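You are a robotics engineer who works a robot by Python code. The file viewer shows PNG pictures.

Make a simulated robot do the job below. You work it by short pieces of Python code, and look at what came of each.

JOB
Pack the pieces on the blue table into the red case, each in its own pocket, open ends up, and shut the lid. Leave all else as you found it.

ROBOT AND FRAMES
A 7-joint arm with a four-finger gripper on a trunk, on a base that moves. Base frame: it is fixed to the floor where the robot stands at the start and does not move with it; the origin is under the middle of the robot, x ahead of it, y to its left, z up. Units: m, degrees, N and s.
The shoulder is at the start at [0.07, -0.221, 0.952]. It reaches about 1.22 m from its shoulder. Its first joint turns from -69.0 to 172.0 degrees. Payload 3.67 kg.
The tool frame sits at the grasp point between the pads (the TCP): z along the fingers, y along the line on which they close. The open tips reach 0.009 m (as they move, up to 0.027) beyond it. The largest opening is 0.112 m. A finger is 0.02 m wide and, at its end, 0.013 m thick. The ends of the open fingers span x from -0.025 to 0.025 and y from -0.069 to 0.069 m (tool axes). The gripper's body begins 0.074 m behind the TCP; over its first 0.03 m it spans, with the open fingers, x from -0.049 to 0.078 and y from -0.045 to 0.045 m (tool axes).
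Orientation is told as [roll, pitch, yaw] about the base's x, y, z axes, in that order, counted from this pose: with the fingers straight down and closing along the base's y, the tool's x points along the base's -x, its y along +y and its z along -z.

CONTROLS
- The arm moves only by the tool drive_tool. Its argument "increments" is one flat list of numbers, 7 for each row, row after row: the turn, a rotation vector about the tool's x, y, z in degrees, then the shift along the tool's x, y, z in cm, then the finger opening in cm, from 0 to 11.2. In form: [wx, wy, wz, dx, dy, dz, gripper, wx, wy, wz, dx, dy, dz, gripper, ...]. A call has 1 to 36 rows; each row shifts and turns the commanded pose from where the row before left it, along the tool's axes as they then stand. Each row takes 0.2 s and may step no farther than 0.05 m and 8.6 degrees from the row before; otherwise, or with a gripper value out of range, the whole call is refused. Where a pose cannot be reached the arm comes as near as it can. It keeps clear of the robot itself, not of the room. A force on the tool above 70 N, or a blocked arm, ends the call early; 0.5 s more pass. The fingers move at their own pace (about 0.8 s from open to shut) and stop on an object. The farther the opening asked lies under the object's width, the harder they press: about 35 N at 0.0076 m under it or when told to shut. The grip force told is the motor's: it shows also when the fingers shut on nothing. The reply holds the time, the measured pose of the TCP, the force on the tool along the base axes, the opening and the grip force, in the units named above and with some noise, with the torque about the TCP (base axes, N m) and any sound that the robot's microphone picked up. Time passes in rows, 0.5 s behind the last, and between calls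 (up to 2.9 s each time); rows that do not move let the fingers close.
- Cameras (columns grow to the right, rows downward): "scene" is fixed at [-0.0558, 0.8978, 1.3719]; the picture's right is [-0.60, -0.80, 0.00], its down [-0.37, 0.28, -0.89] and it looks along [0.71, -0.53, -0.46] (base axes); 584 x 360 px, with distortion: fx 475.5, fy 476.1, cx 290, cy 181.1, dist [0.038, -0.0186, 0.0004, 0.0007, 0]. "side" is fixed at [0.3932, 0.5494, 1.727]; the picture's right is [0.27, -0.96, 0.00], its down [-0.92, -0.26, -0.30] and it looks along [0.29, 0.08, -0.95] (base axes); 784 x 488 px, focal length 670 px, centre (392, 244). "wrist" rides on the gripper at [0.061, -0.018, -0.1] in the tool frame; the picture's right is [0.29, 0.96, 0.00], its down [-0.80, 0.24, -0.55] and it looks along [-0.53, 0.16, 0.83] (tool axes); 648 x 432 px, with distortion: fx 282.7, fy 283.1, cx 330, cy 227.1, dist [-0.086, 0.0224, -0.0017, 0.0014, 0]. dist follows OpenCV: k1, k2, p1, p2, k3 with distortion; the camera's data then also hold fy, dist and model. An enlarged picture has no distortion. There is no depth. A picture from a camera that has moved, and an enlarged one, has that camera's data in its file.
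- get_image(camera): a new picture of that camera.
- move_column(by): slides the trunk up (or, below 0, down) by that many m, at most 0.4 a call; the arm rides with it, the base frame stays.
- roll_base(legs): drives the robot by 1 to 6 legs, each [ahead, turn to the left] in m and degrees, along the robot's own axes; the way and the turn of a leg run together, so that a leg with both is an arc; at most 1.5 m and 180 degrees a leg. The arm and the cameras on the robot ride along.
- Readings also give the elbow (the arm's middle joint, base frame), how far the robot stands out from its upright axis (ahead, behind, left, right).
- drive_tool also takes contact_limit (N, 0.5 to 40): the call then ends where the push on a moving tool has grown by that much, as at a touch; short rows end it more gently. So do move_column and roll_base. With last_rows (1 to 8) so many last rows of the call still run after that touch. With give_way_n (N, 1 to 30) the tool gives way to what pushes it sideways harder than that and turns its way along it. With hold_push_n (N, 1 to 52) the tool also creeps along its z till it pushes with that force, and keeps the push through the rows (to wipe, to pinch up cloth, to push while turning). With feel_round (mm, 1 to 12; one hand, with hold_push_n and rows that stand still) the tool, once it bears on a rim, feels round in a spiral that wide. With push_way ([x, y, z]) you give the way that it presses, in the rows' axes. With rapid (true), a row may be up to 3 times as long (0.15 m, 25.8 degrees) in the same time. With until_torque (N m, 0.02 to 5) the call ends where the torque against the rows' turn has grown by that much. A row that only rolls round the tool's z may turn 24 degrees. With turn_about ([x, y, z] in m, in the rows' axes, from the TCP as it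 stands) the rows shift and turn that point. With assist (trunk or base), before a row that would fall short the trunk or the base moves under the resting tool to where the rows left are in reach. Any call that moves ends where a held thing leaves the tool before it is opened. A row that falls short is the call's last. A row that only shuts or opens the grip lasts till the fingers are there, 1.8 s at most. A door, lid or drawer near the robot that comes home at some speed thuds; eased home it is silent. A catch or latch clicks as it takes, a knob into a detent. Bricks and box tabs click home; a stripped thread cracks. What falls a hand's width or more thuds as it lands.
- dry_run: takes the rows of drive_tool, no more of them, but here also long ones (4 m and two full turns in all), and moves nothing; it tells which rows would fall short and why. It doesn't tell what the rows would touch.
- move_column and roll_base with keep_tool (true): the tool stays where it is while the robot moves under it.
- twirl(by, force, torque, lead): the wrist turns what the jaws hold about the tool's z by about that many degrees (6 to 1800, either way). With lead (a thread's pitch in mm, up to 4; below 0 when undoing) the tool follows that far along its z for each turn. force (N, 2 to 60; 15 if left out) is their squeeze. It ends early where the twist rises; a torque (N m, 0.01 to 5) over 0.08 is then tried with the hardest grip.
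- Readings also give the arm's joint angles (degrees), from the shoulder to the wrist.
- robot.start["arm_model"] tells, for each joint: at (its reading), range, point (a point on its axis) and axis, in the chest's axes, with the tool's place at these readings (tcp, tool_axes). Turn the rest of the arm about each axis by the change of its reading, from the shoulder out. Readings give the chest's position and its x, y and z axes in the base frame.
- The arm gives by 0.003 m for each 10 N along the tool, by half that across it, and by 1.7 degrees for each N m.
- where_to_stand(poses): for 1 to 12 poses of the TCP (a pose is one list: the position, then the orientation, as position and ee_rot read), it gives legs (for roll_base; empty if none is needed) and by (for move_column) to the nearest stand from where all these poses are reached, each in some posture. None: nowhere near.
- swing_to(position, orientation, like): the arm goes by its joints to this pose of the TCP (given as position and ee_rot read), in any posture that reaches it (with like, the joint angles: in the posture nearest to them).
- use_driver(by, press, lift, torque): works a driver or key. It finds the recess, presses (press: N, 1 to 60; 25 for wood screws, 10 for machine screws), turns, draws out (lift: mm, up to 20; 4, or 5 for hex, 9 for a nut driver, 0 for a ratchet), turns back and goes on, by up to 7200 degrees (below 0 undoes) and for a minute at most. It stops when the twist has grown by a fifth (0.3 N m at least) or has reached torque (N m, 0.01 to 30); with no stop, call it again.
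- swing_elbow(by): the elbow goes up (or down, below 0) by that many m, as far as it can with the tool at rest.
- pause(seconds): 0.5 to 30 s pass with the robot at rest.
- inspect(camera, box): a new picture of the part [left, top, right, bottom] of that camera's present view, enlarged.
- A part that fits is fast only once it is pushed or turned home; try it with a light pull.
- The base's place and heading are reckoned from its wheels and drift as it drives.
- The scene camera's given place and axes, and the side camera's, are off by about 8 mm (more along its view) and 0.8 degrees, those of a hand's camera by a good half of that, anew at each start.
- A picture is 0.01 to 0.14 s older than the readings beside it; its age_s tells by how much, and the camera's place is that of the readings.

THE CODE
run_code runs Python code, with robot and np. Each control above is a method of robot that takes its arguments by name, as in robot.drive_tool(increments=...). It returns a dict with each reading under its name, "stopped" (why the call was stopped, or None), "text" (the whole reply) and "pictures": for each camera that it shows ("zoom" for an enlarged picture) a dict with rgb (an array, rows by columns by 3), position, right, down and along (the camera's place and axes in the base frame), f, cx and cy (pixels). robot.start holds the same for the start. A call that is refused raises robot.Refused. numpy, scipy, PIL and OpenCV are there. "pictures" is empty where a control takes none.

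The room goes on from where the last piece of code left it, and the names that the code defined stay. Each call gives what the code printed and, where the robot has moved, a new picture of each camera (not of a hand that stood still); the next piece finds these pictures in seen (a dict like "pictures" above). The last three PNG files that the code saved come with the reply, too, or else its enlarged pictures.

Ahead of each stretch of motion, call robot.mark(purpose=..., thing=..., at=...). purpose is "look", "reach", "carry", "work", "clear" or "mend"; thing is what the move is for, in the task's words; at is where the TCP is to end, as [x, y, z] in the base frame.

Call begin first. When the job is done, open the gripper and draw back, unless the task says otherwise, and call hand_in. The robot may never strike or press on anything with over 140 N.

Request:
begin()

```text
The code runs in /workdir/runs/start0.
time: 0.0
position: [0.244, 0.367, 1.0178]
ee_rot: [0.0, 0.0, 0.0]
contact_force: [-0.9, -0.2, 0.6]
moment: [0.01, -0.02, -0.02]
width: 0.1121
gripper_force: 0.0
joint angles: [119.3, -16.1, 109.0, 103.4, 119.6, 92.4, -55.0]
elbow: [0.4907, -0.0467, 1.2025]
trunk travel left (down, up): [-0.4, 0.44]
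robot x, y, heading: [-0.0024, -0.0004, -0.2]
stands out: [0.589, 0.28, 0.445, 0.304]
chest position: [-0.0004, -0.0005, 0.952]
chest axes: [[1.0, 0.0, -0.0001], [0.0, 1.0, 0.0], [0.0001, 0.0, 1.0]]
at 0 s; pictures: scene, wrist, side
```

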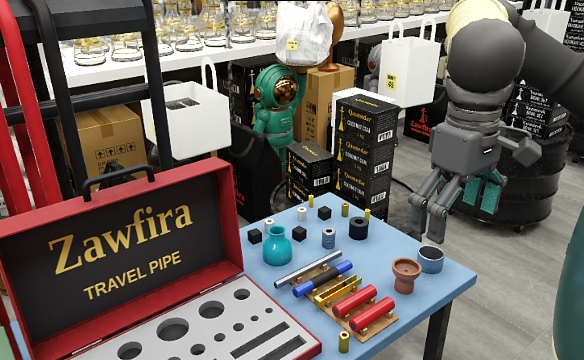

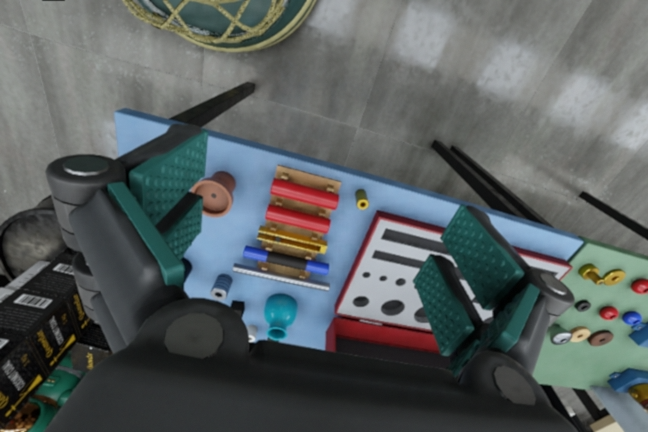

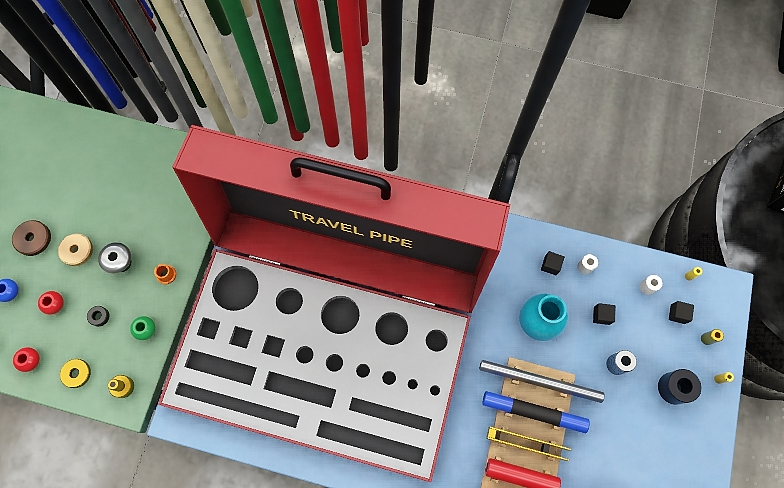

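```python
import json, os
from PIL import Image
print(robot.start.keys())
print({k:v for k,v in robot.start.items() if k not in ('pictures',)})
for k,p in robot.start['pictures'].items():
    print(k,{a:b for a,b in p.items() if a!='rgb'})
def save(p,name,s=1):
    im=Image.fromarray(np.asarray(p['rgb']).astype(np.uint8))
    if s!=1: im=im.resize((int(im.width*s),int(im.height*s)),Image.LANCZOS)
    im.save(name)
z1=robot.inspect(camera='side',box=[470,220,784,420])['pictures']['zoom']
z2=robot.inspect(camera='side',box=[150,230,490,488])['pictures']['zoom']
z3=robot.inspect(camera='scene',box=[230,170,490,360])['pictures']['zoom']
for z in (z1,z2,z3): print(z['rgb'].shape,{a:b for a,b in z.items() if a!='rgb'})
save(z1,'a.png');save(z2,'b.png');save(z3,'c.png')
```

```text
dict_keys(['stopped', 'text', 'time', 'position', 'ee_rot', 'contact_force', 'moment', 'width', 'gripper_force', 'joint angles', 'elbow', 'trunk travel left (down, up)', 'robot x, y, heading', 'stands out', 'chest position', 'chest axes', 'pictures', 'arm_model'])
{'stopped': None, 'text': 'time: 0.0\nposition: [0.244, 0.367, 1.0178]\nee_rot: [0.0, 0.0, 0.0]\ncontact_force: [-0.9, -0.2, 0.6]\nmoment: [0.01, -0.02, -0.02]\nwidth: 0.1121\ngripper_force: 0.0\njoint angles: [119.3, -16.1, 109.0, 103.4, 119.6, 92.4, -55.0]\nelbow: [0.4907, -0.0467, 1.2025]\ntrunk travel left (down, up): [-0.4, 0.44]\nrobot x, y, heading: [-0.0024, -0.0004, -0.2]\nstands out: [0.589, 0.28, 0.445, 0.304]\nchest position: [-0.0004, -0.0005, 0.952]\nchest axes: [[1.0, 0.0, -0.0001], [0.0, 1.0, 0.0], [0.0001, 0.0, 1.0]]', 'time': 0.0, 'position': [0.244, 0.367, 1.0178], 'ee_rot': [0.0, 0.0, 0.0], 'contact_force': [-0.9, -0.2, 0.6], 'moment': [0.01, -0.02, -0.02], 'width': 0.1121, 'gripper_force': 0.0, 'joint angles': [119.3,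 -16.1, 109.0, 103.4, 119.6, 92.4, -55.0], 'elbow': [0.4907, -0.0467, 1.2025], 'trunk travel left (down, up)': [-0.4, 0.44], 'robot x, y, heading': [-0.0024, -0.0004, -0.2], 'stands out': [0.589, 0.28, 0.445, 0.304], 'chest position': [-0.0004, -0.0005, 0.952], 'chest axes': [[1.0, 0.0, -0.0001], [0.0, 1.0, 0.0], [0.0001, 0.0, 1.0]], 'arm_model': {'at': [119.28, -16.13, 109.02, 103.4, 119.59, 92.45, -55.02], 'range': [[-66.0, 170.0], [-23.0, 147.0], [-147.0, 147.0], [2.0, 144.0], [-164.0, 164.0], [-115.0, 115.0], [-172.0, 172.0]], 'point': [[0.0699, -0.1362, 0.0001], [0.0699, -0.2215, 0.0001], [0.2006, -0.1782, 0.0734], [0.4913, -0.0438, 0.2502], [0.4299, 0.0995, 0.2748], [0.2432, 0.3669, 0.2887], [0.2432, 0.3669, 0.2337]], 'axis': [[0.0, -1.0, 0.0], [0.4893, 0.0, -0.8721], [0.8378, 0.2778, 0.47], [-0.3836, -0.3131, 0.8688], [-0.5722, 0.819, 0.0426], [-0.8198, -0.5727, 0.0], [0.0001, -0.0001, -1.0]], 'slides': [False, False, False, False, False, False, False], 'tcp': [0.2432, 0.3668, 0.0672], 'tool_axes': [[-1.0, 0.0007, -0.0001], [0.0007, 1.0, -0.0001], [0.0001, -0.0001, -1.0]]}}
scene {'position': array([-0.0558,  0.8978,  1.3719]), 'right': array([-0.6011, -0.7991,  0.    ]), 'down': array([-0.3715,  0.2794, -0.8854]), 'along': array([ 0.7076, -0.5323, -0.4648]), 'f': 475.5, 'cx': 290.0, 'cy': 181.1, 'fy': 476.1, 'dist': array([ 0.038 , -0.0186,  0.0004,  0.0007,  0.    ]), 'model': 'radial', 'age_s': 0.043}
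wrist {'position': array([0.1836, 0.3482, 1.1196]), 'right': array([-2.879e-01,  9.577e-01, -6.000e-04]), 'down': array([0.7976, 0.2401, 0.5534]), 'along': array([ 0.5301,  0.1588, -0.8329]), 'f': 282.7, 'cx': 330.0, 'cy': 227.1, 'fy': 283.1, 'dist': array([-0.086 ,  0.0224, -0.0017,  0.0014,  0.    ]), 'model': 'radial', 'age_s': 0.034}
side {'position': array([0.3932, 0.5494, 1.727 ]), 'right': array([ 0.2675, -0.9635,  0.    ]), 'down': array([-0.9192, -0.2552, -0.2999]), 'along': array([ 0.289 ,  0.0802, -0.954 ]), 'f': 670.4, 'cx': 392.0, 'cy': 244.0, 'age_s': 0.061}
(488, 784, 3) {'position': array([0.3932, 0.5494, 1.727 ]), 'right': array([ 0.2675, -0.9635,  0.    ]), 'down': array([-0.9192, -0.2552, -0.2999]), 'along': array([ 0.289 ,  0.0802, -0.954 ]), 'f': 1635.7, 'cx': -172.5, 'cy': 58.6, 'age_s': 0.061}
(488, 784, 3) {'position': array([0.3932, 0.5494, 1.727 ]), 'right': array([ 0.2675, -0.9635,  0.    ]), 'down': array([-0.9192, -0.2552, -0.2999]), 'along': array([ 0.289 ,  0.0802, -0.954 ]), 'f': 1268.0, 'cx': 528.2, 'cy': 26.5, 'age_s': 0.061}
(359, 584, 3) {'position': array([-0.0558,  0.8978,  1.3719]), 'right': array([-0.6011, -0.7991,  0.    ]), 'down': array([-0.3715,  0.2794, -0.8854]), 'along': array([ 0.7076, -0.5323, -0.4648]), 'f': 905.4, 'cx': 159.9, 'cy': 21.0, 'age_s': 0.043}
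at 0 s; pictures: a.png, b.png, c.png
```

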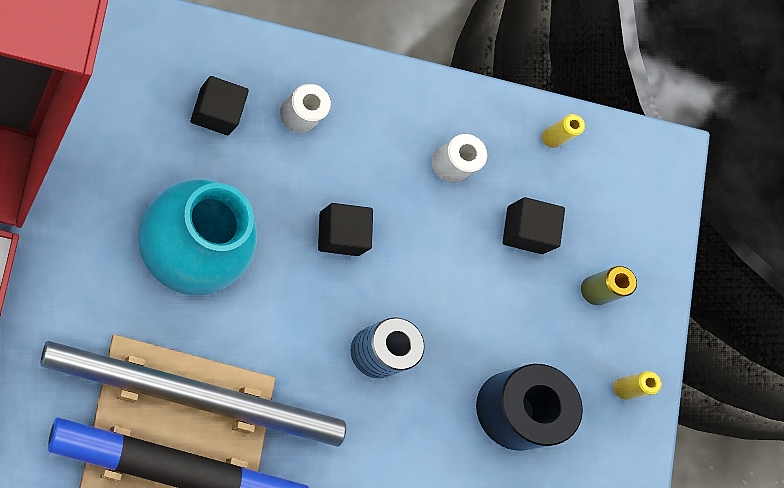

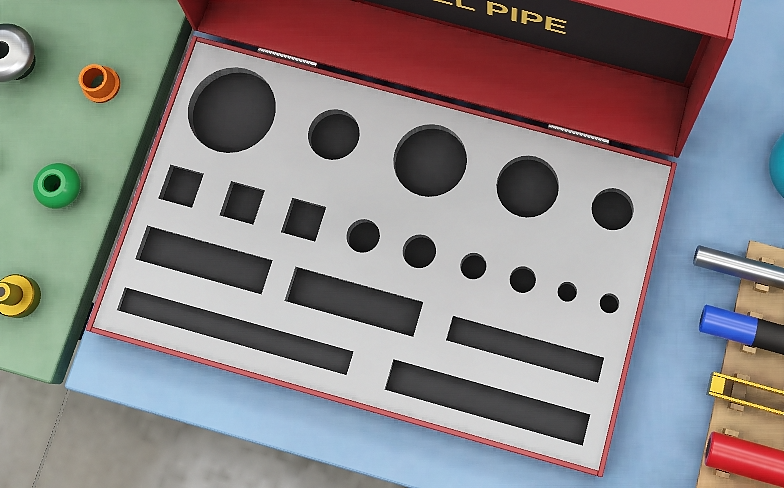

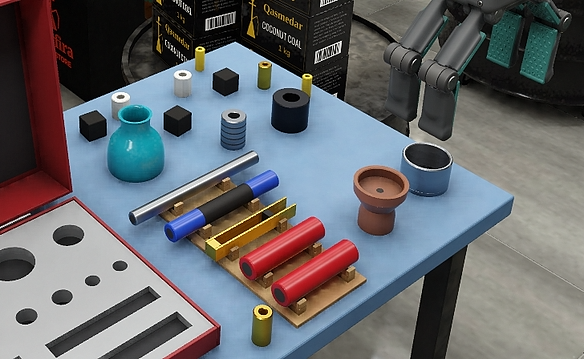

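```python
z1=robot.inspect(camera='scene',box=[375,225,472,300])['pictures']['zoom']
z2=robot.inspect(camera='scene',box=[270,240,410,360])['pictures']['zoom']
z3=robot.inspect(camera='scene',box=[240,185,390,275])['pictures']['zoom']
save(z1,'a.png',2);save(z2,'b.png',2);save(z3,'c.png',2)
```

```text
at 0 s; pictures: a.png, b.png, c.png
```

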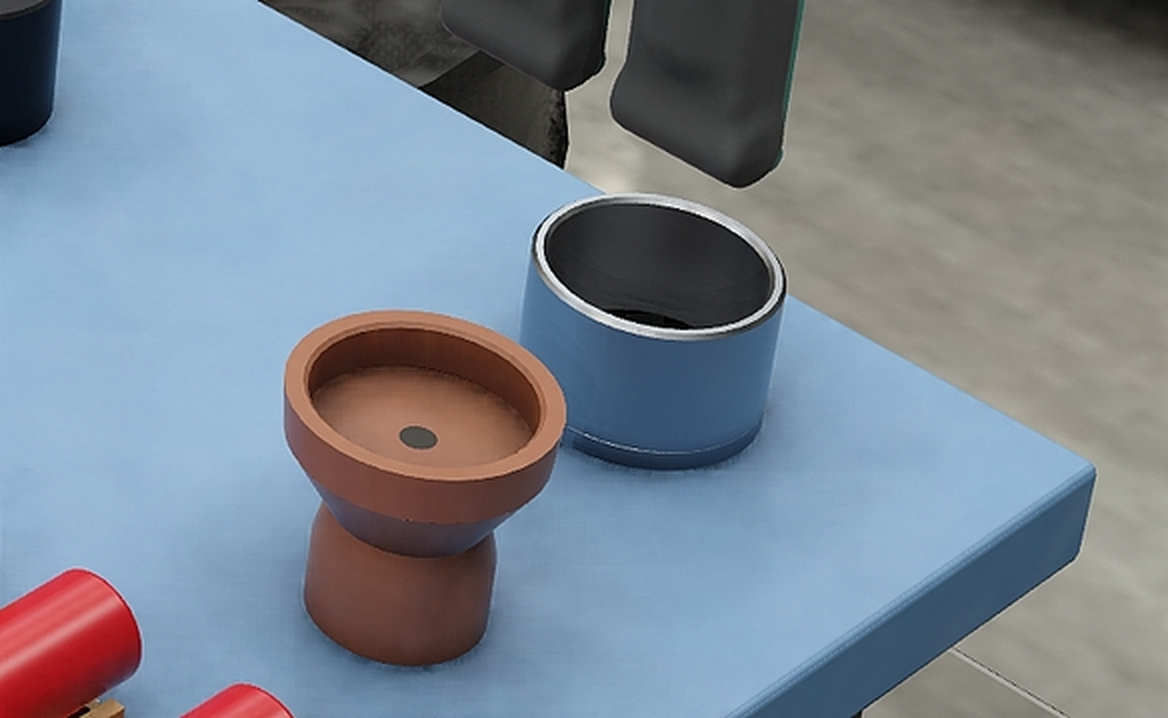

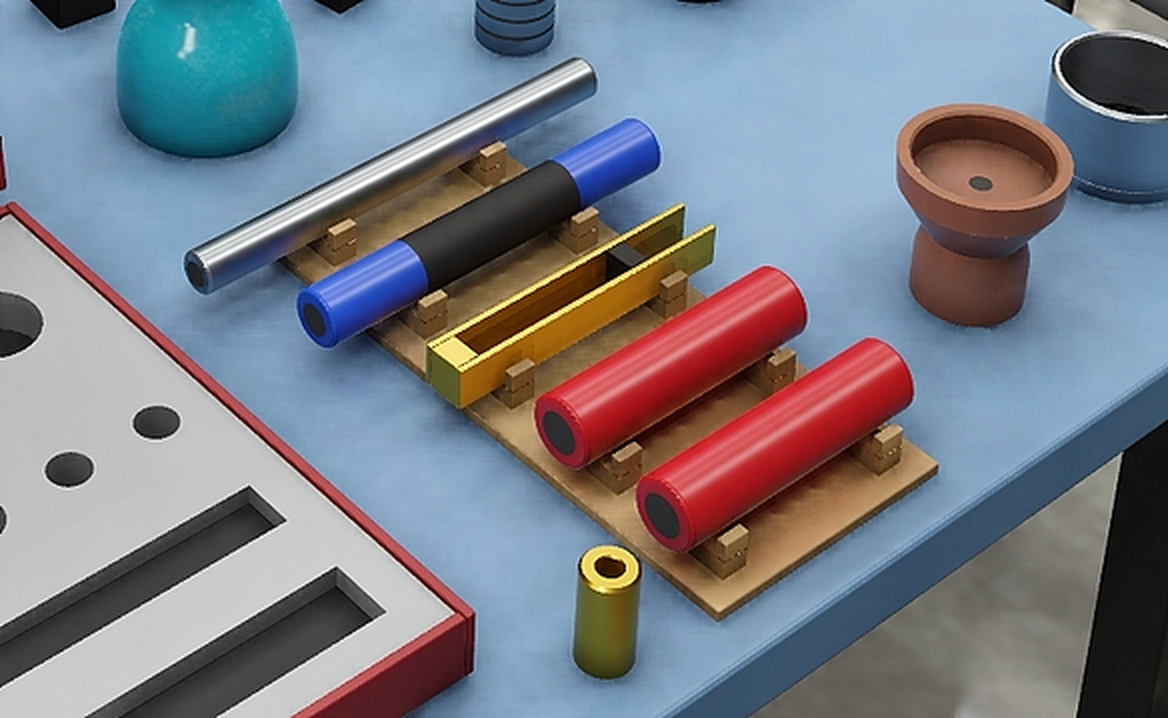

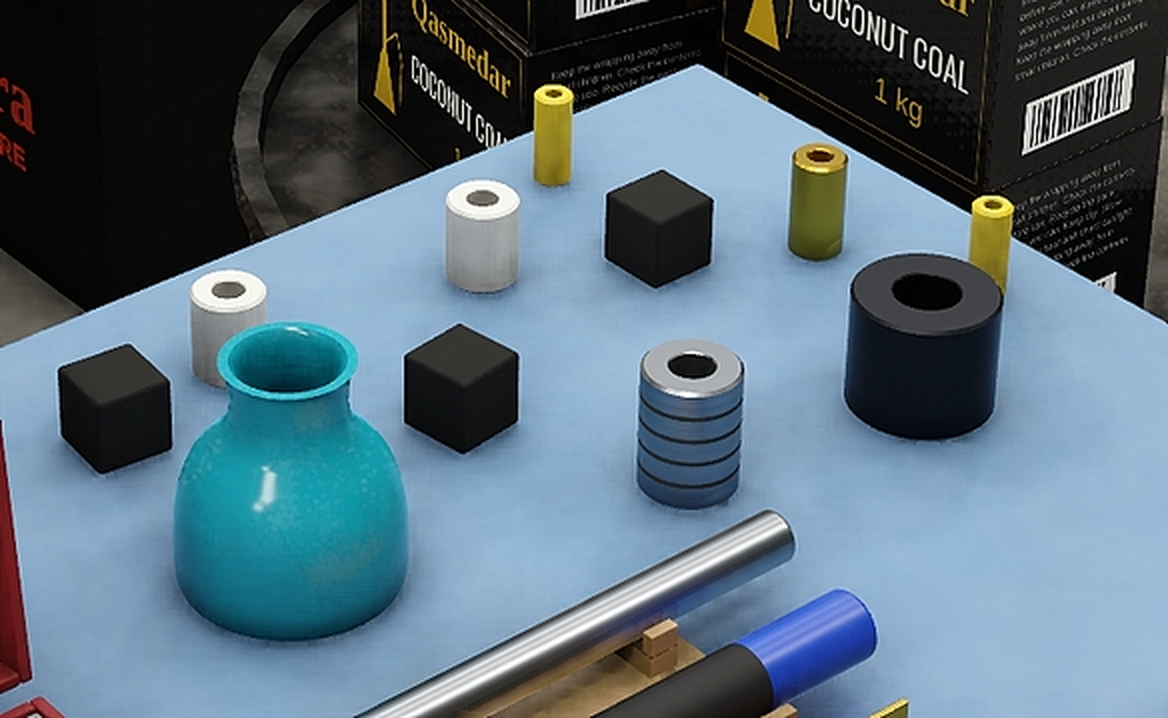

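```python
z1=robot.inspect(camera='scene',box=[0,140,340,360])['pictures']['zoom']
z2=robot.inspect(camera='scene',box=[370,60,560,260])['pictures']['zoom']
z3=robot.inspect(camera='wrist',box=[160,140,420,350])['pictures']['zoom']
save(z1,'a.png',2);save(z2,'b.png',2);save(z3,'c.png',2)
```

```text
at 0 s; pictures: a.png, b.png, c.png
```

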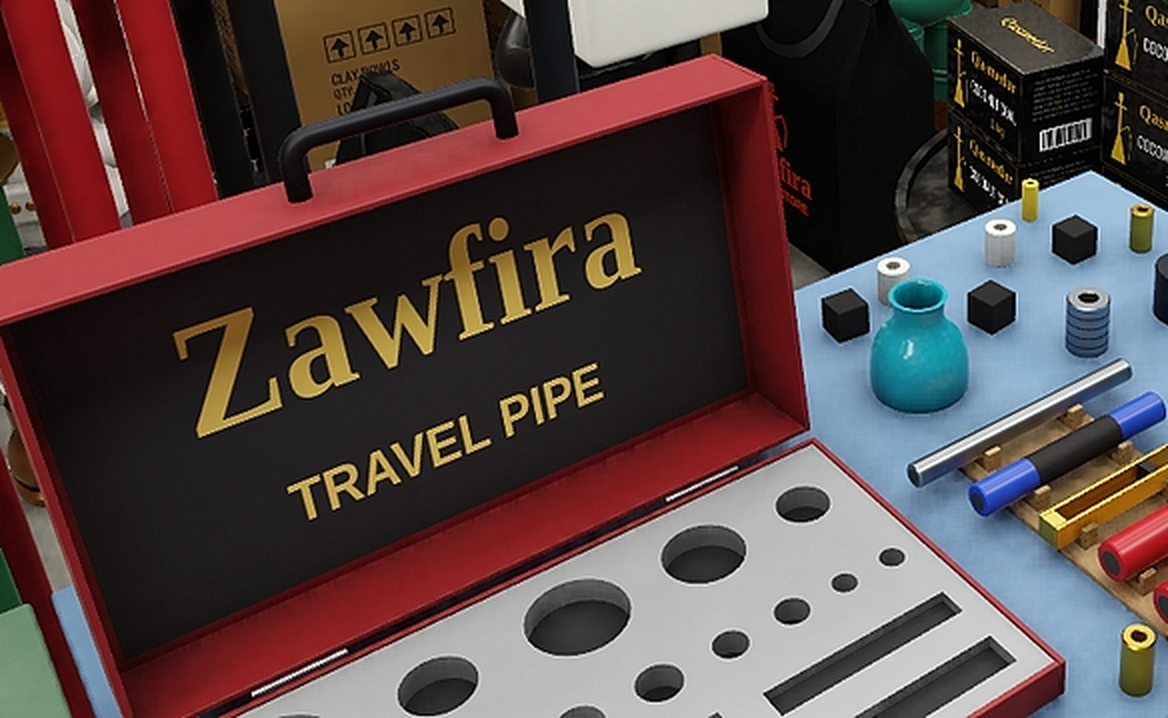

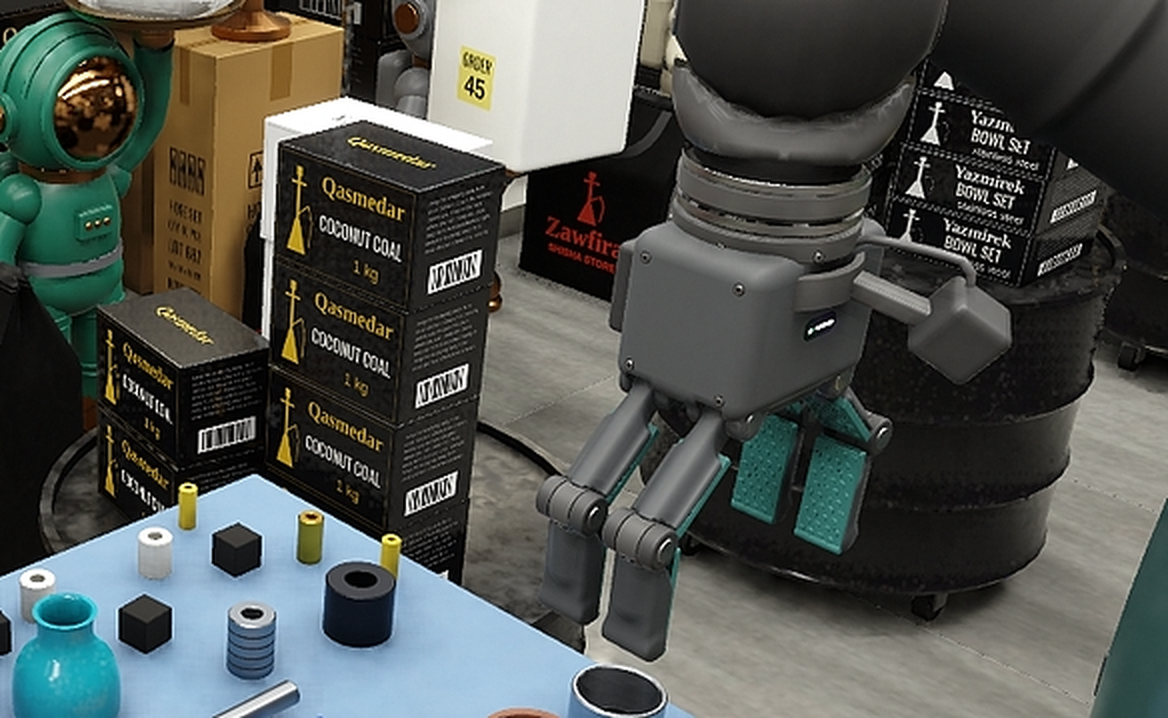

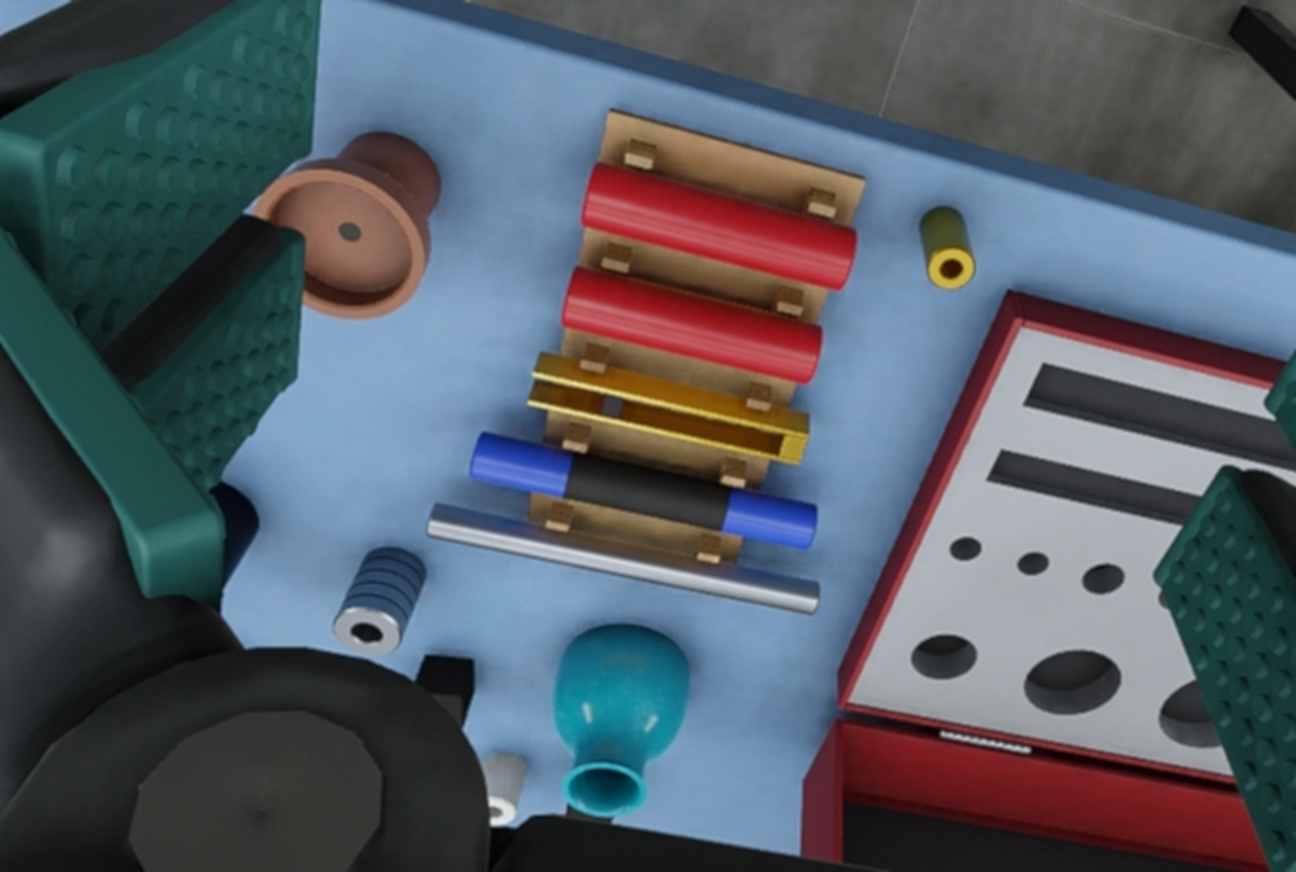

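```python
import cv2, time, pickle
from scipy.spatial.transform import Rotation as Rot
from scipy.optimize import least_squares
BASEK={k:(p['f'],p['cx'],p['cy'],p['rgb'].shape[1],p['rgb'].shape[0]) for k,p in robot.start['pictures'].items()}
def mosaic(cam,box,S=6):
    f0,cx0,cy0,W,H=BASEK[cam]
    l,t,r,b=box
    tw,th=W/S,H/S
    nx=int(np.ceil((r-l)/(tw*0.92))); ny=int(np.ceil((b-t)/(th*0.92)))
    F=f0*S; CX=(cx0-l)*S; CY=(cy0-t)*S
    OW,OH=int((r-l)*S),int((b-t)*S)
    acc=np.zeros((OH,OW,3),np.float32); wt=np.zeros((OH,OW),np.float32)
    meta=None
    for j in range(ny):
        for i in range(nx):
            x0=l+(r-l-tw)*(i/(nx-1) if nx>1 else .5); y0=t+(b-t-th)*(j/(ny-1) if ny>1 else .5)
            x0=min(max(x0,0),W-tw); y0=min(max(y0,0),H-th)
            z=robot.inspect(camera=cam,box=[float(x0),float(y0),float(x0+tw),float(y0+th)])['pictures']['zoom']
            s=F/z['f']
            M=np.array([[s,0,CX-s*z['cx']],[0,s,CY-s*z['cy']]])
            im=np.asarray(z['rgb']).astype(np.float32)
            w=np.zeros(im.shape[:2],np.float32); w[2:-2,2:-2]=1
            wi=cv2.warpAffine(w,M,(OW,OH),flags=cv2.INTER_LINEAR)
            acc+=cv2.warpAffine(im,M,(OW,OH),flags=cv2.INTER_CUBIC,borderMode=cv2.BORDER_REPLICATE)*wi[...,None]; wt+=wi
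            meta=z
    out=np.clip(acc/np.maximum(wt,1e-3)[...,None],0,255).astype(np.uint8)
    d={k:v for k,v in meta.items() if k!='rgb'}
    d.update(rgb=out,f=F,cx=CX,cy=CY,cam=cam)
    return d
t0=time.time()
MS=mosaic('side',[140,110,784,488])
print(time.time()-t0)
MC=mosaic('scene',[0,140,490,360])
print(time.time()-t0)
MW=mosaic('wrist',[100,100,600,360],S=4)
print(time.time()-t0)
for m in (MS,MC,MW): print(m['rgb'].shape,{a:b for a,b in m.items() if a!='rgb'})
pickle.dump((MS,MC,MW),open('mos0.pkl','wb'))
save(MS,'a.png',0.4);save(MC,'b.png',0.5);save(MW,'c.png',0.75)
```

```text
97.75142502784729
142.95989537239075
165.1839611530304
(2268, 3864, 3) {'position': array([0.3932, 0.5494, 1.727 ]), 'right': array([ 0.2675, -0.9635,  0.    ]), 'down': array([-0.9192, -0.2552, -0.2999]), 'along': array([ 0.289 ,  0.0802, -0.954 ]), 'f': 4022.3999999999996, 'cx': 1512.0, 'cy': 804.0, 'age_s': 0.061, 'cam': 'side'}
(1320, 2940, 3) {'position': array([-0.0558,  0.8978,  1.3719]), 'right': array([-0.6011, -0.7991,  0.    ]), 'down': array([-0.3715,  0.2794, -0.8854]), 'along': array([ 0.7076, -0.5323, -0.4648]), 'f': 2853.0, 'cx': 1740.0, 'cy': 246.59999999999997, 'age_s': 0.043, 'cam': 'scene'}
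(1040, 2000, 3) {'position': array([0.1836, 0.3482, 1.1196]), 'right': array([-2.879e-01,  9.577e-01, -6.000e-04]), 'down': array([0.7976, 0.2401, 0.5534]), 'along': array([ 0.5301,  0.1588, -0.8329]), 'f': 1130.8, 'cx': 920.0, 'cy': 508.4, 'age_s': 0.034, 'cam': 'wrist'}
at 0 s; pictures: a.png, b.png, c.png
```

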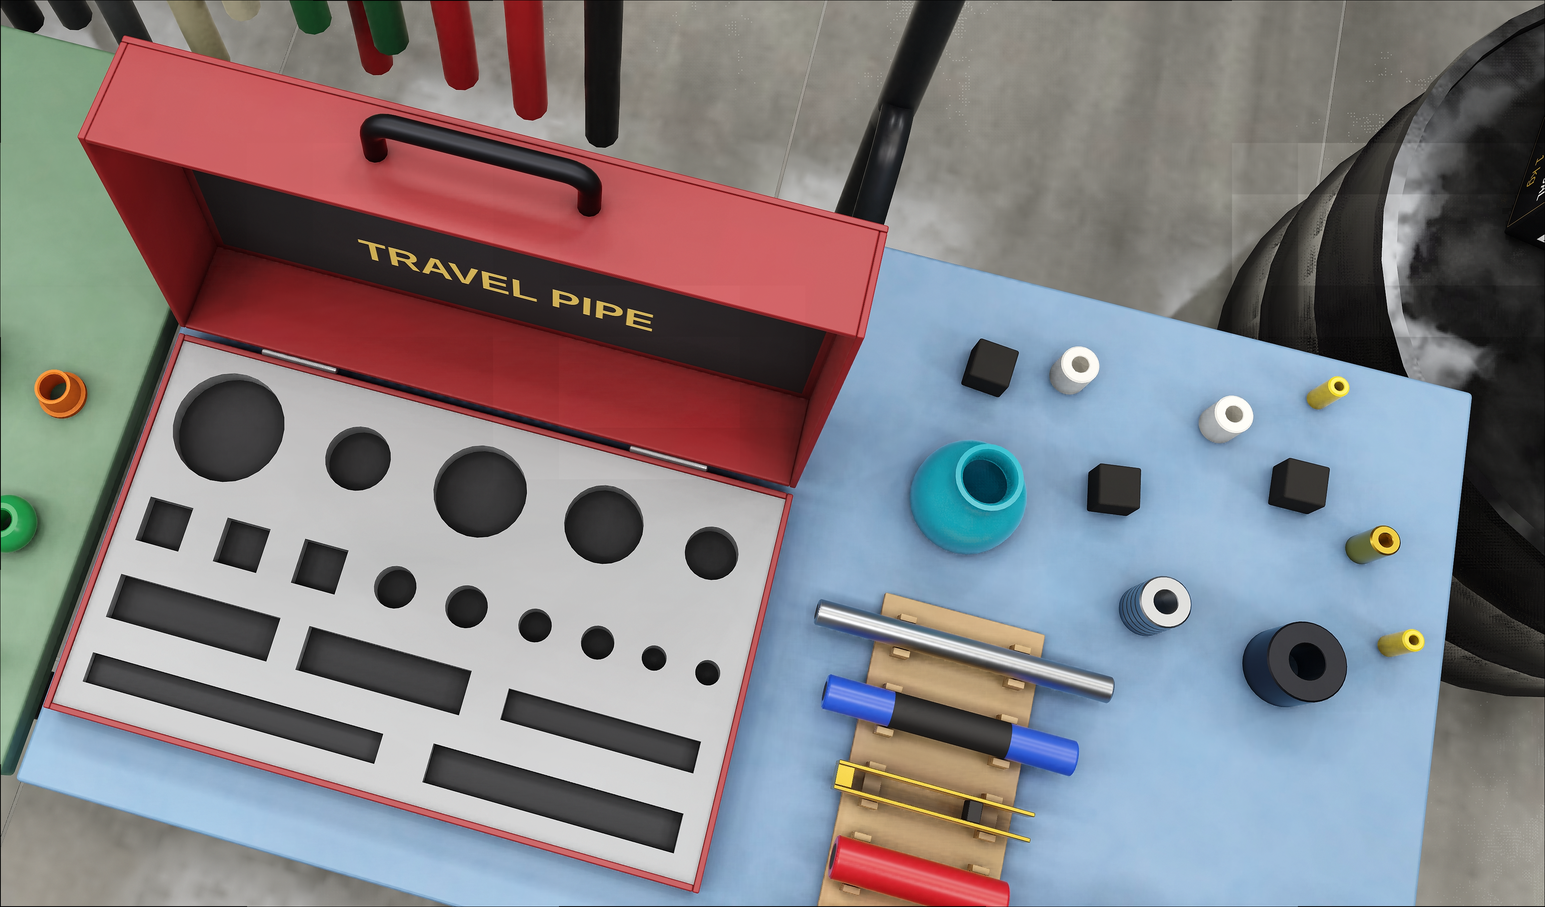

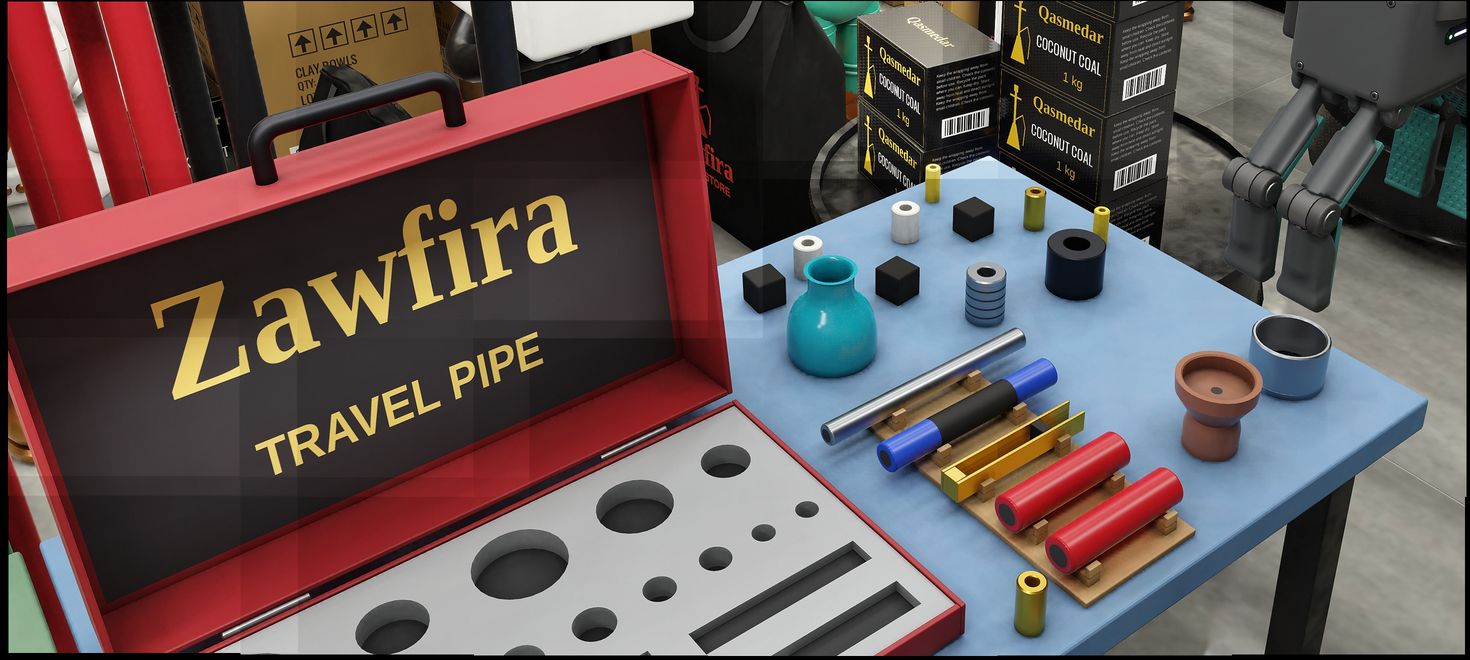

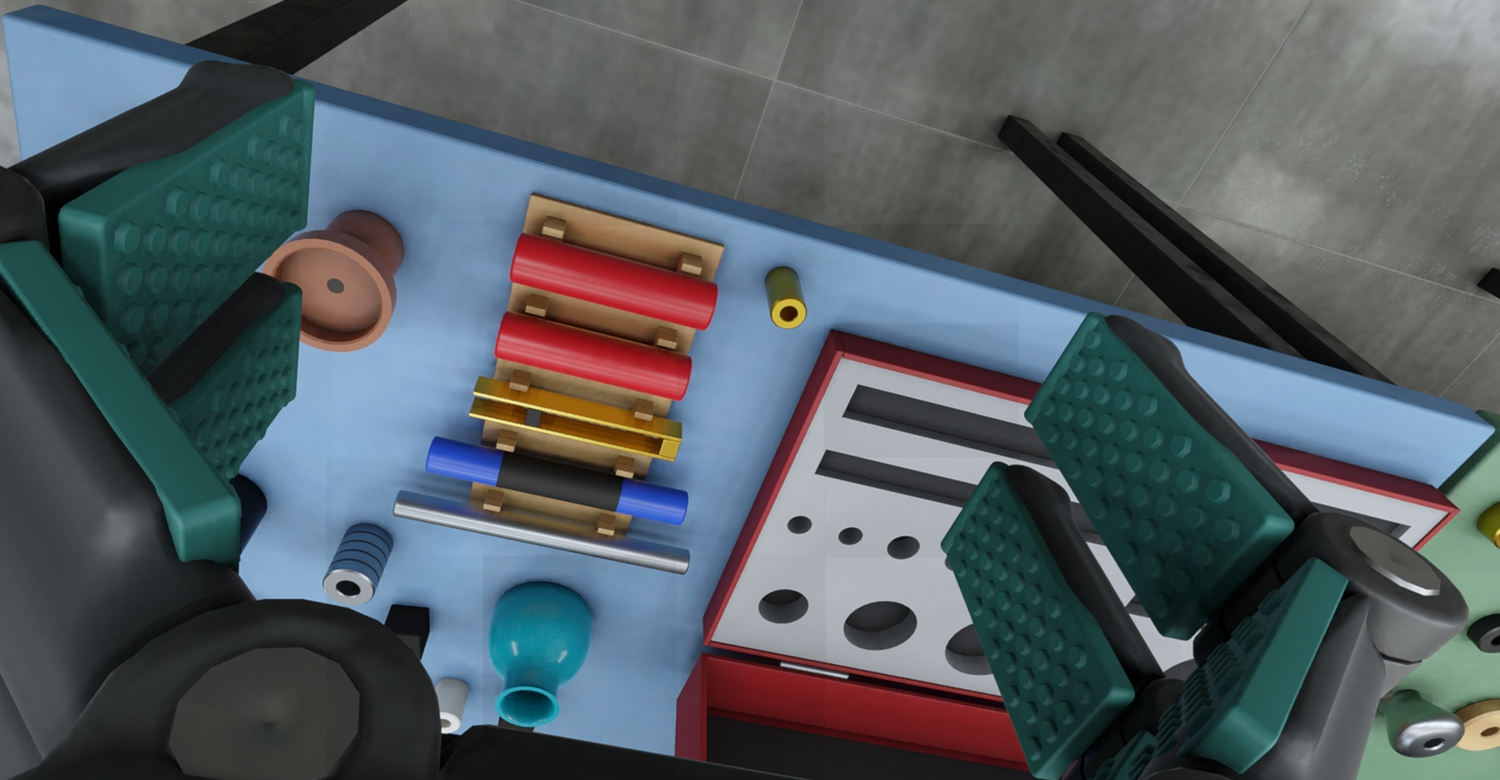

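```python
def camR(p):
    R=np.array([p['right'],p['down'],p['along']],float).T
    u,_,vt=np.linalg.svd(R); return u@vt
class Cam:
    def __init__(s,p,R=None,t=None):
        s.p=p; s.R=camR(p) if R is None else R; s.t=np.array(p['position'],float) if t is None else t
        s.f=p['f']; s.fy=p.get('fy',p['f']) ; s.cx=p['cx']; s.cy=p['cy']; s.dist=p.get('dist',None)
    def proj(s,X):
        X=np.atleast_2d(X); q=(X-s.t)@s.R; x=q[:,0]/q[:,2]; y=q[:,1]/q[:,2]
        if s.dist is not None:
            k1,k2,p1,p2,k3=s.dist; r2=x*x+y*y; c=1+k1*r2+k2*r2*r2+k3*r2**3
            x,y=x*c+2*p1*x*y+p2*(r2+2*x*x), y*c+p1*(r2+2*y*y)+2*p2*x*y
        return np.c_[s.cx+s.f*x,s.cy+s.fy*y]
    def ray(s,uv):
        uv=np.atleast_2d(np.array(uv,float)); x=(uv[:,0]-s.cx)/s.f; y=(uv[:,1]-s.cy)/s.fy
        if s.dist is not None:
            xd,yd=x.copy(),y.copy(); k1,k2,p1,p2,k3=s.dist
            for _ in range(30):
                r2=x*x+y*y; c=1+k1*r2+k2*r2*r2+k3*r2**3
                x,y=(xd-2*p1*x*y-p2*(r2+2*x*x))/c,(yd-p1*(r2+2*y*y)-2*p2*x*y)/c
        d=np.c_[x,y,np.ones(len(x))]@s.R.T
        return d/np.linalg.norm(d,axis=1,keepdims=True)
    def onz(s,uv,z):
        d=s.ray(uv); return s.t+d*((z-s.t[2])/d[:,2])[:,None]
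def tri(obs):
    A=np.zeros((3,3));b=np.zeros(3)
    for c,uv in obs:
        d=c.ray(uv)[0]; P=np.eye(3)-np.outer(d,d); A+=P; b+=P@c.t
    X=np.linalg.solve(A,b)
    return X,[np.linalg.norm(np.cross(X-c.t,c.ray(uv)[0])) for c,uv in obs]
np.set_printoptions(precision=4,suppress=True,linewidth=160)
cS,cC,cW=Cam(MS),Cam(MC),Cam(MW)
PT={
'P2':((358,458),(392,626),None),'P3':((480,491),(519,564),None),'P4':((604,524),(634,506),(880,625)),'P5':((711,553),(725,461),(783,606)),
'R2':((466,606),(594,624),None),'R3':((535,625),(659,589),None),'R4':((597,642),(715,559),(903,547)),'R5':((654,657),(763,532),(850,536)),'R6':((707,672),(806,509),(799,524)),
'L3a':((700,742),(853,541),(815,474)),'L3b':((693,773),(872,558),(826,450)),'L5a':((683,814),(898,582),(842,417)),'L5b':((674,852),(921,603),(858,384)),
'vase':((990,477),(830,269),(527,705)),'diff':((1165,601),(986,272),(348,586)),'blk':((1308,661),(1076,243),None),
'w1':((1080,364),(807,243),None),'w2':((1233,414),(905,208),None),'y1':((1338,386),(933,168),None),'y2':((1412,640),(1102,211),None),
'b1':((1385,540),(1035,192),None),'b2':(None,(1031,581),(788,313)),'bowlhole':(None,(1216,390),(335,286)),
'tblFR':((1472,394),(988,155),None),'tblNR':(None,(1427,400),(4,17)),'tblNL':((17,778),None,(1495,427)),
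'rackFL':((886,593),(868,427),None),'rackNL':(None,(1087,603),(723,246)),'rackNR':(None,(1195,531),(531,196)),
'lidTR':((863,337),(697,75),None),'lidTRb':((888,228),(645,50),None),
'caseNR':((698,892),(965,603),(840,352)),'caseFR':((793,495),(736,400),(704,645)),
}
for k,(a,b,c) in PT.items():
    o=[]
    if a:o.append((cS,np.array(a)/0.4))
    if b:o.append((cC,np.array(b)/0.5))
    if c:o.append((cW,np.array(c)/0.75))
    X,e=tri(o); print(k,X,np.round(np.array(e)*1000,1))
```

```text
P2 [0.5656 0.7604 0.7479] [5.1 5.1]
P3 [0.5668 0.6821 0.7472] [6.1 6.1]
P4 [0.5722 0.6005 0.7415] [7.3 8.3 4.2]
P5 [0.5726 0.5324 0.7423] [7.6 9.  4.4]
R2 [0.4966 0.6691 0.75  ] [5.7 5.7]
R3 [0.4973 0.6263 0.7498] [6.4 6.4]
R4 [0.5017 0.5846 0.7428] [7.2 8.1 4.3]
R5 [0.5023 0.5494 0.7435] [7.3 8.5 4.2]
R6 [0.5025 0.5166 0.7434] [7.6 9.2 4.3]
L3a [0.4618 0.5105 0.7451] [7.5 8.8 4.1]
L3b [0.4436 0.51   0.7453] [7.5 8.7 4.1]
L5a [0.4195 0.5096 0.7454] [7.3 8.2 3.9]
L5b [0.3977 0.5094 0.7458] [7.2 8.7 3.8]
vase [0.6524 0.3873 0.792 ] [ 8.9 11.5  4.2]
diff [0.6148 0.2661 0.761 ] [ 9.  12.7  4.8]
blk [0.6006 0.1861 0.7666] [11.7 11.7]
w1 [0.7483 0.3436 0.7504] [10.4 10.4]
w2 [0.7419 0.2467 0.7518] [11.4 11.4]
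y1 [0.7766 0.1876 0.7548] [11.8 11.8]
y2 [0.6308 0.1259 0.7597] [11.9 11.9]
b1 [0.6863 0.1494 0.7599] [12.2 12.2]
b2 [0.3716 0.4553 0.7489] [4.8 4.8]
bowlhole [0.4204 0.2381 0.7529] [5.9 5.9]
tblFR [0.8075 0.0929 0.7232] [13.4 13.4]
tblNR [0.3514 0.0772 0.7125] [8.2 8.2]
tblNL [0.3305 0.8978 0.7137] [5.5 5.5]
rackFL [0.5775 0.4193 0.7125] [3.1 3.1]
rackNL [0.3595 0.4184 0.7183] [5. 5.]
rackNR [0.3627 0.3183 0.7158] [5.3 5.3]
lidTR [0.6482 0.4952 0.9831] [6.7 6.7]
lidTRb [0.7095 0.4967 0.9779] [8.3 8.3]
caseNR [0.3802 0.491  0.7492] [7.2 8.8 3.5]
caseFR [0.6207 0.4933 0.7442] [7.8 9.1 4.1]
at 0 s; pictures: none, as the robot has not moved
```

```python
def corr(c,x):
    # x: rot vec (rad, camera axes), shift (camera axes)
    return Cam(c.p,R=c.R@Rot.from_rotvec(x[:3]).as_matrix(),t=c.t+c.R@x[3:6])
names=[k for k in PT if k not in('rackFL',)]
foam=['P2','P3','P4','P5','R2','R3','R4','R5','R6','L3a','L3b','L5a','L5b']
tbl=['tblFR','tblNR','tblNL']
X0=[]
for k in names:
    a,b,c=PT[k];o=[]
    if a:o.append((cS,np.array(a)/0.4))
    if b:o.append((cC,np.array(b)/0.5))
    if c:o.append((cW,np.array(c)/0.75))
    X0.append(tri(o)[0])
sig=np.r_[[np.radians(.5)]*3,.005,.005,.008,[np.radians(.5)]*3,.005,.005,.008,[np.radians(.28)]*3,.003,.003,.004]
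def res(x):
    cs=[corr(cS,x[0:6]),corr(cC,x[6:12]),corr(cW,x[12:18])]
    r=list(x[:18]/sig); X=x[20:].reshape(-1,3)
    for i,k in enumerate(names):
        for c,uv,s in zip(cs,PT[k],(.4,.5,.75)):
            if uv: r+=list((c.proj(X[i])[0]*s-np.array(uv))/1.0)
        if k in foam: r.append((X[i,2]-x[18])/1e-4)
        if k in tbl: r.append((X[i,2]-x[19])/1e-3)
    return np.array(r)
s=least_squares(res,np.r_[np.zeros(18),.745,.715,np.ravel(X0)],loss='soft_l1',x_scale=0.01)
x=s.x; print(s.cost); 
for i in range(3): print(np.degrees(x[6*i:6*i+3]),x[6*i+3:6*i+6]*1000)
print(x[18:20])
XA=dict(zip(names,x[20:].reshape(-1,3)))
cs=[corr(cS,x[0:6]),corr(cC,x[6:12]),corr(cW,x[12:18])]
for k in names: print(k,XA[k],[np.round(c.proj(XA[k])[0]*s_-np.array(uv),1) for c,uv,s_ in zip(cs,PT[k],(.4,.5,.75)) if uv])
camx0=x[:18].copy()
```

```text
15.912218825772335
[ 0.4914 -0.0083 -0.1498] [0.2372 1.2787 5.0974]
[0.116  0.7781 0.5693] [-0.8889  1.647  -5.9794]
[-0.0052  0.3977  0.0168] [-0.8283  0.9576 -0.8527]
[0.7436 0.716 ]
P2 [0.5716 0.7574 0.7436] [array([ 0.7, -0.1]), array([-0.2,  0.7])]
P3 [0.5719 0.6788 0.7436] [array([-0.2,  0.1]), array([ 0. , -0.3])]
P4 [0.5728 0.5995 0.7436] [array([-0.3,  0. ]), array([ 0.5, -0.2]), array([0.2, 0.5])]
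P5 [0.5733 0.5315 0.7436] [array([ 0.2, -0. ]), array([ 0.1, -0.4]), array([ 0.5, -0.1])]
R2 [0.5022 0.6659 0.7436] [array([ 0.3, -0. ]), array([-0.1,  0.3])]
R3 [0.5025 0.6229 0.7436] [array([-0.1, -0.2]), array([ 0.2, -0. ])]
R4 [0.5028 0.5839 0.7436] [array([0.2, 0.1]), array([ 0.2, -0.3]), array([0.5, 0.3])]
R5 [0.5035 0.5487 0.7436] [array([ 0.2, -0.1]), array([0.1, 0.2]), array([0.1, 0.1])]
R6 [0.5035 0.5159 0.7436] [array([0.3, 0. ]), array([0.5, 0. ]), array([0.6, 0.7])]
L3a [0.4634 0.5099 0.7436] [array([ 0.1, -0.4]), array([-0.2,  0.1]), array([-0.1, -0.9])]
L3b [0.4452 0.5094 0.7436] [array([ 0.1, -0.3]), array([-0.3, -0.1]), array([-0. , -0.9])]
L5a [0.4212 0.5091 0.7436] [array([-0. ,  0.1]), array([-0.9, -0.7]), array([-0. , -1.1])]
L5b [0.3994 0.5089 0.7436] [array([-0.4,  0.2]), array([-0.1,  0.3]), array([-0.6,  0.3])]
vase [0.6521 0.3859 0.7931] [array([-0.4, -0.3]), array([0.8, 0.2]), array([-0.2,  0.2])]
diff [0.6155 0.2642 0.7599] [array([0.6, 0. ]), array([0. , 0.1]), array([0.5, 0.1])]
blk [0.6038 0.1772 0.7582] [array([-0.2, -0.3]), array([ 0.6, -0. ])]
w1 [0.7516 0.3373 0.7472] [array([-0., -0.]), array([0., 0.])]
w2 [0.7453 0.2392 0.7471] [array([-0., -0.]), array([ 0., -0.])]
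y1 [0.78   0.1794 0.75  ] [array([0.2, 0.2]), array([-0.4,  0. ])]
y2 [0.6343 0.1161 0.7509] [array([0.1, 0.2]), array([-0.3,  0. ])]
b1 [0.6898 0.1401 0.7525] [array([-0.1, -0.2]), array([ 0.3, -0. ])]
b2 [0.3644 0.4549 0.7547] [array([0.7, 0.7]), array([-0.1,  1. ])]
bowlhole [0.4065 0.2437 0.7651] [array([0.1, 0.1]), array([-0. ,  0.1])]
tblFR [0.8117 0.0824 0.7161] [array([-0.1, -0.2]), array([0.3, 0.2])]
tblNR [0.3427 0.0796 0.7161] [array([-0.4, -0. ]), array([-0.1, -0.2])]
tblNL [0.3338 0.8991 0.7158] [array([0.1, 0.1]), array([0. , 0.2])]
rackNL [0.3523 0.4184 0.724 ] [array([0.4, 0.4]), array([-0. ,  0.6])]
rackNR [0.3543 0.3198 0.7225] [array([-0.5, -0.4]), array([ 0. , -0.6])]
lidTR [0.6497 0.4914 0.9835] [array([0.5, 0.6]), array([-2.7, -0.1])]
lidTRb [0.71   0.4921 0.9793] [array([-0.2, -0.3]), array([0.5, 0. ])]
caseNR [0.3819 0.4906 0.7465] [array([-1.1,  0.4]), array([-0.2, -0.1]), array([-0.9,  0.1])]
caseFR [0.621  0.4922 0.7458] [array([-0.4,  0.2]), array([-0.6, -1.8]), array([-0.3, -1.1])]
at 0 s; pictures: none, as the robot has not moved
```

```python
def rect(c,img,x0,x1,y0,y1,z,res=0.00033):
    # picture: up=+x, left=+y
    xs=np.arange(x1,x0,-res); ys=np.arange(y1,y0,-res)
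    XX,YY=np.meshgrid(xs,ys,indexing='ij')
    uv=c.proj(np.c_[XX.ravel(),YY.ravel(),np.full(XX.size,z)]).reshape(*XX.shape,2).astype(np.float32)
    return cv2.remap(np.asarray(img),uv[...,0],uv[...,1],cv2.INTER_LINEAR)
im=rect(cs[0],MS['rgb'],0.36,0.66,0.46,0.91,0.7436)
Image.fromarray(im).save('a.png')
def crop(p,c,X,half=150,s=1):
    u,v=c.proj(X)[0]; u=int(round(u));v=int(round(v))
    im=Image.fromarray(np.asarray(p['rgb'])).crop((u-half,v-half,u+half,v+half))
    return im.resize((int(2*half*s),)*2,Image.LANCZOS) if s!=1 else im
def sheet(ims,nx,name):
    w=max(i.width for i in ims);h=max(i.height for i in ims); ny=int(np.ceil(len(ims)/nx))
    S=Image.new('RGB',(w*nx,h*ny))
    for k,i in enumerate(ims): S.paste(i,((k%nx)*w,(k//nx)*h))
    S.save(name)
ks=['w1','w2','y1','y2','b1','diff']
sheet([crop(MS,cs[0],XA[k]-[0,0,.015],110,1.7) for k in ks]+[crop(MC,cs[1],XA[k]-[0,0,.015],75,2.5) for k in ks],4,'b.png')
sheet([crop(MS,cs[0],np.array(X),190,1.3) for X in ([.652,.386,.76],[.604,.177,.74],[.47,.42,.74],[.47,.32,.74],[.55,.44,.74],[.55,.30,.74])],3,'c.png')
```

```text
at 0 s; pictures: a.png, b.png, c.png
```

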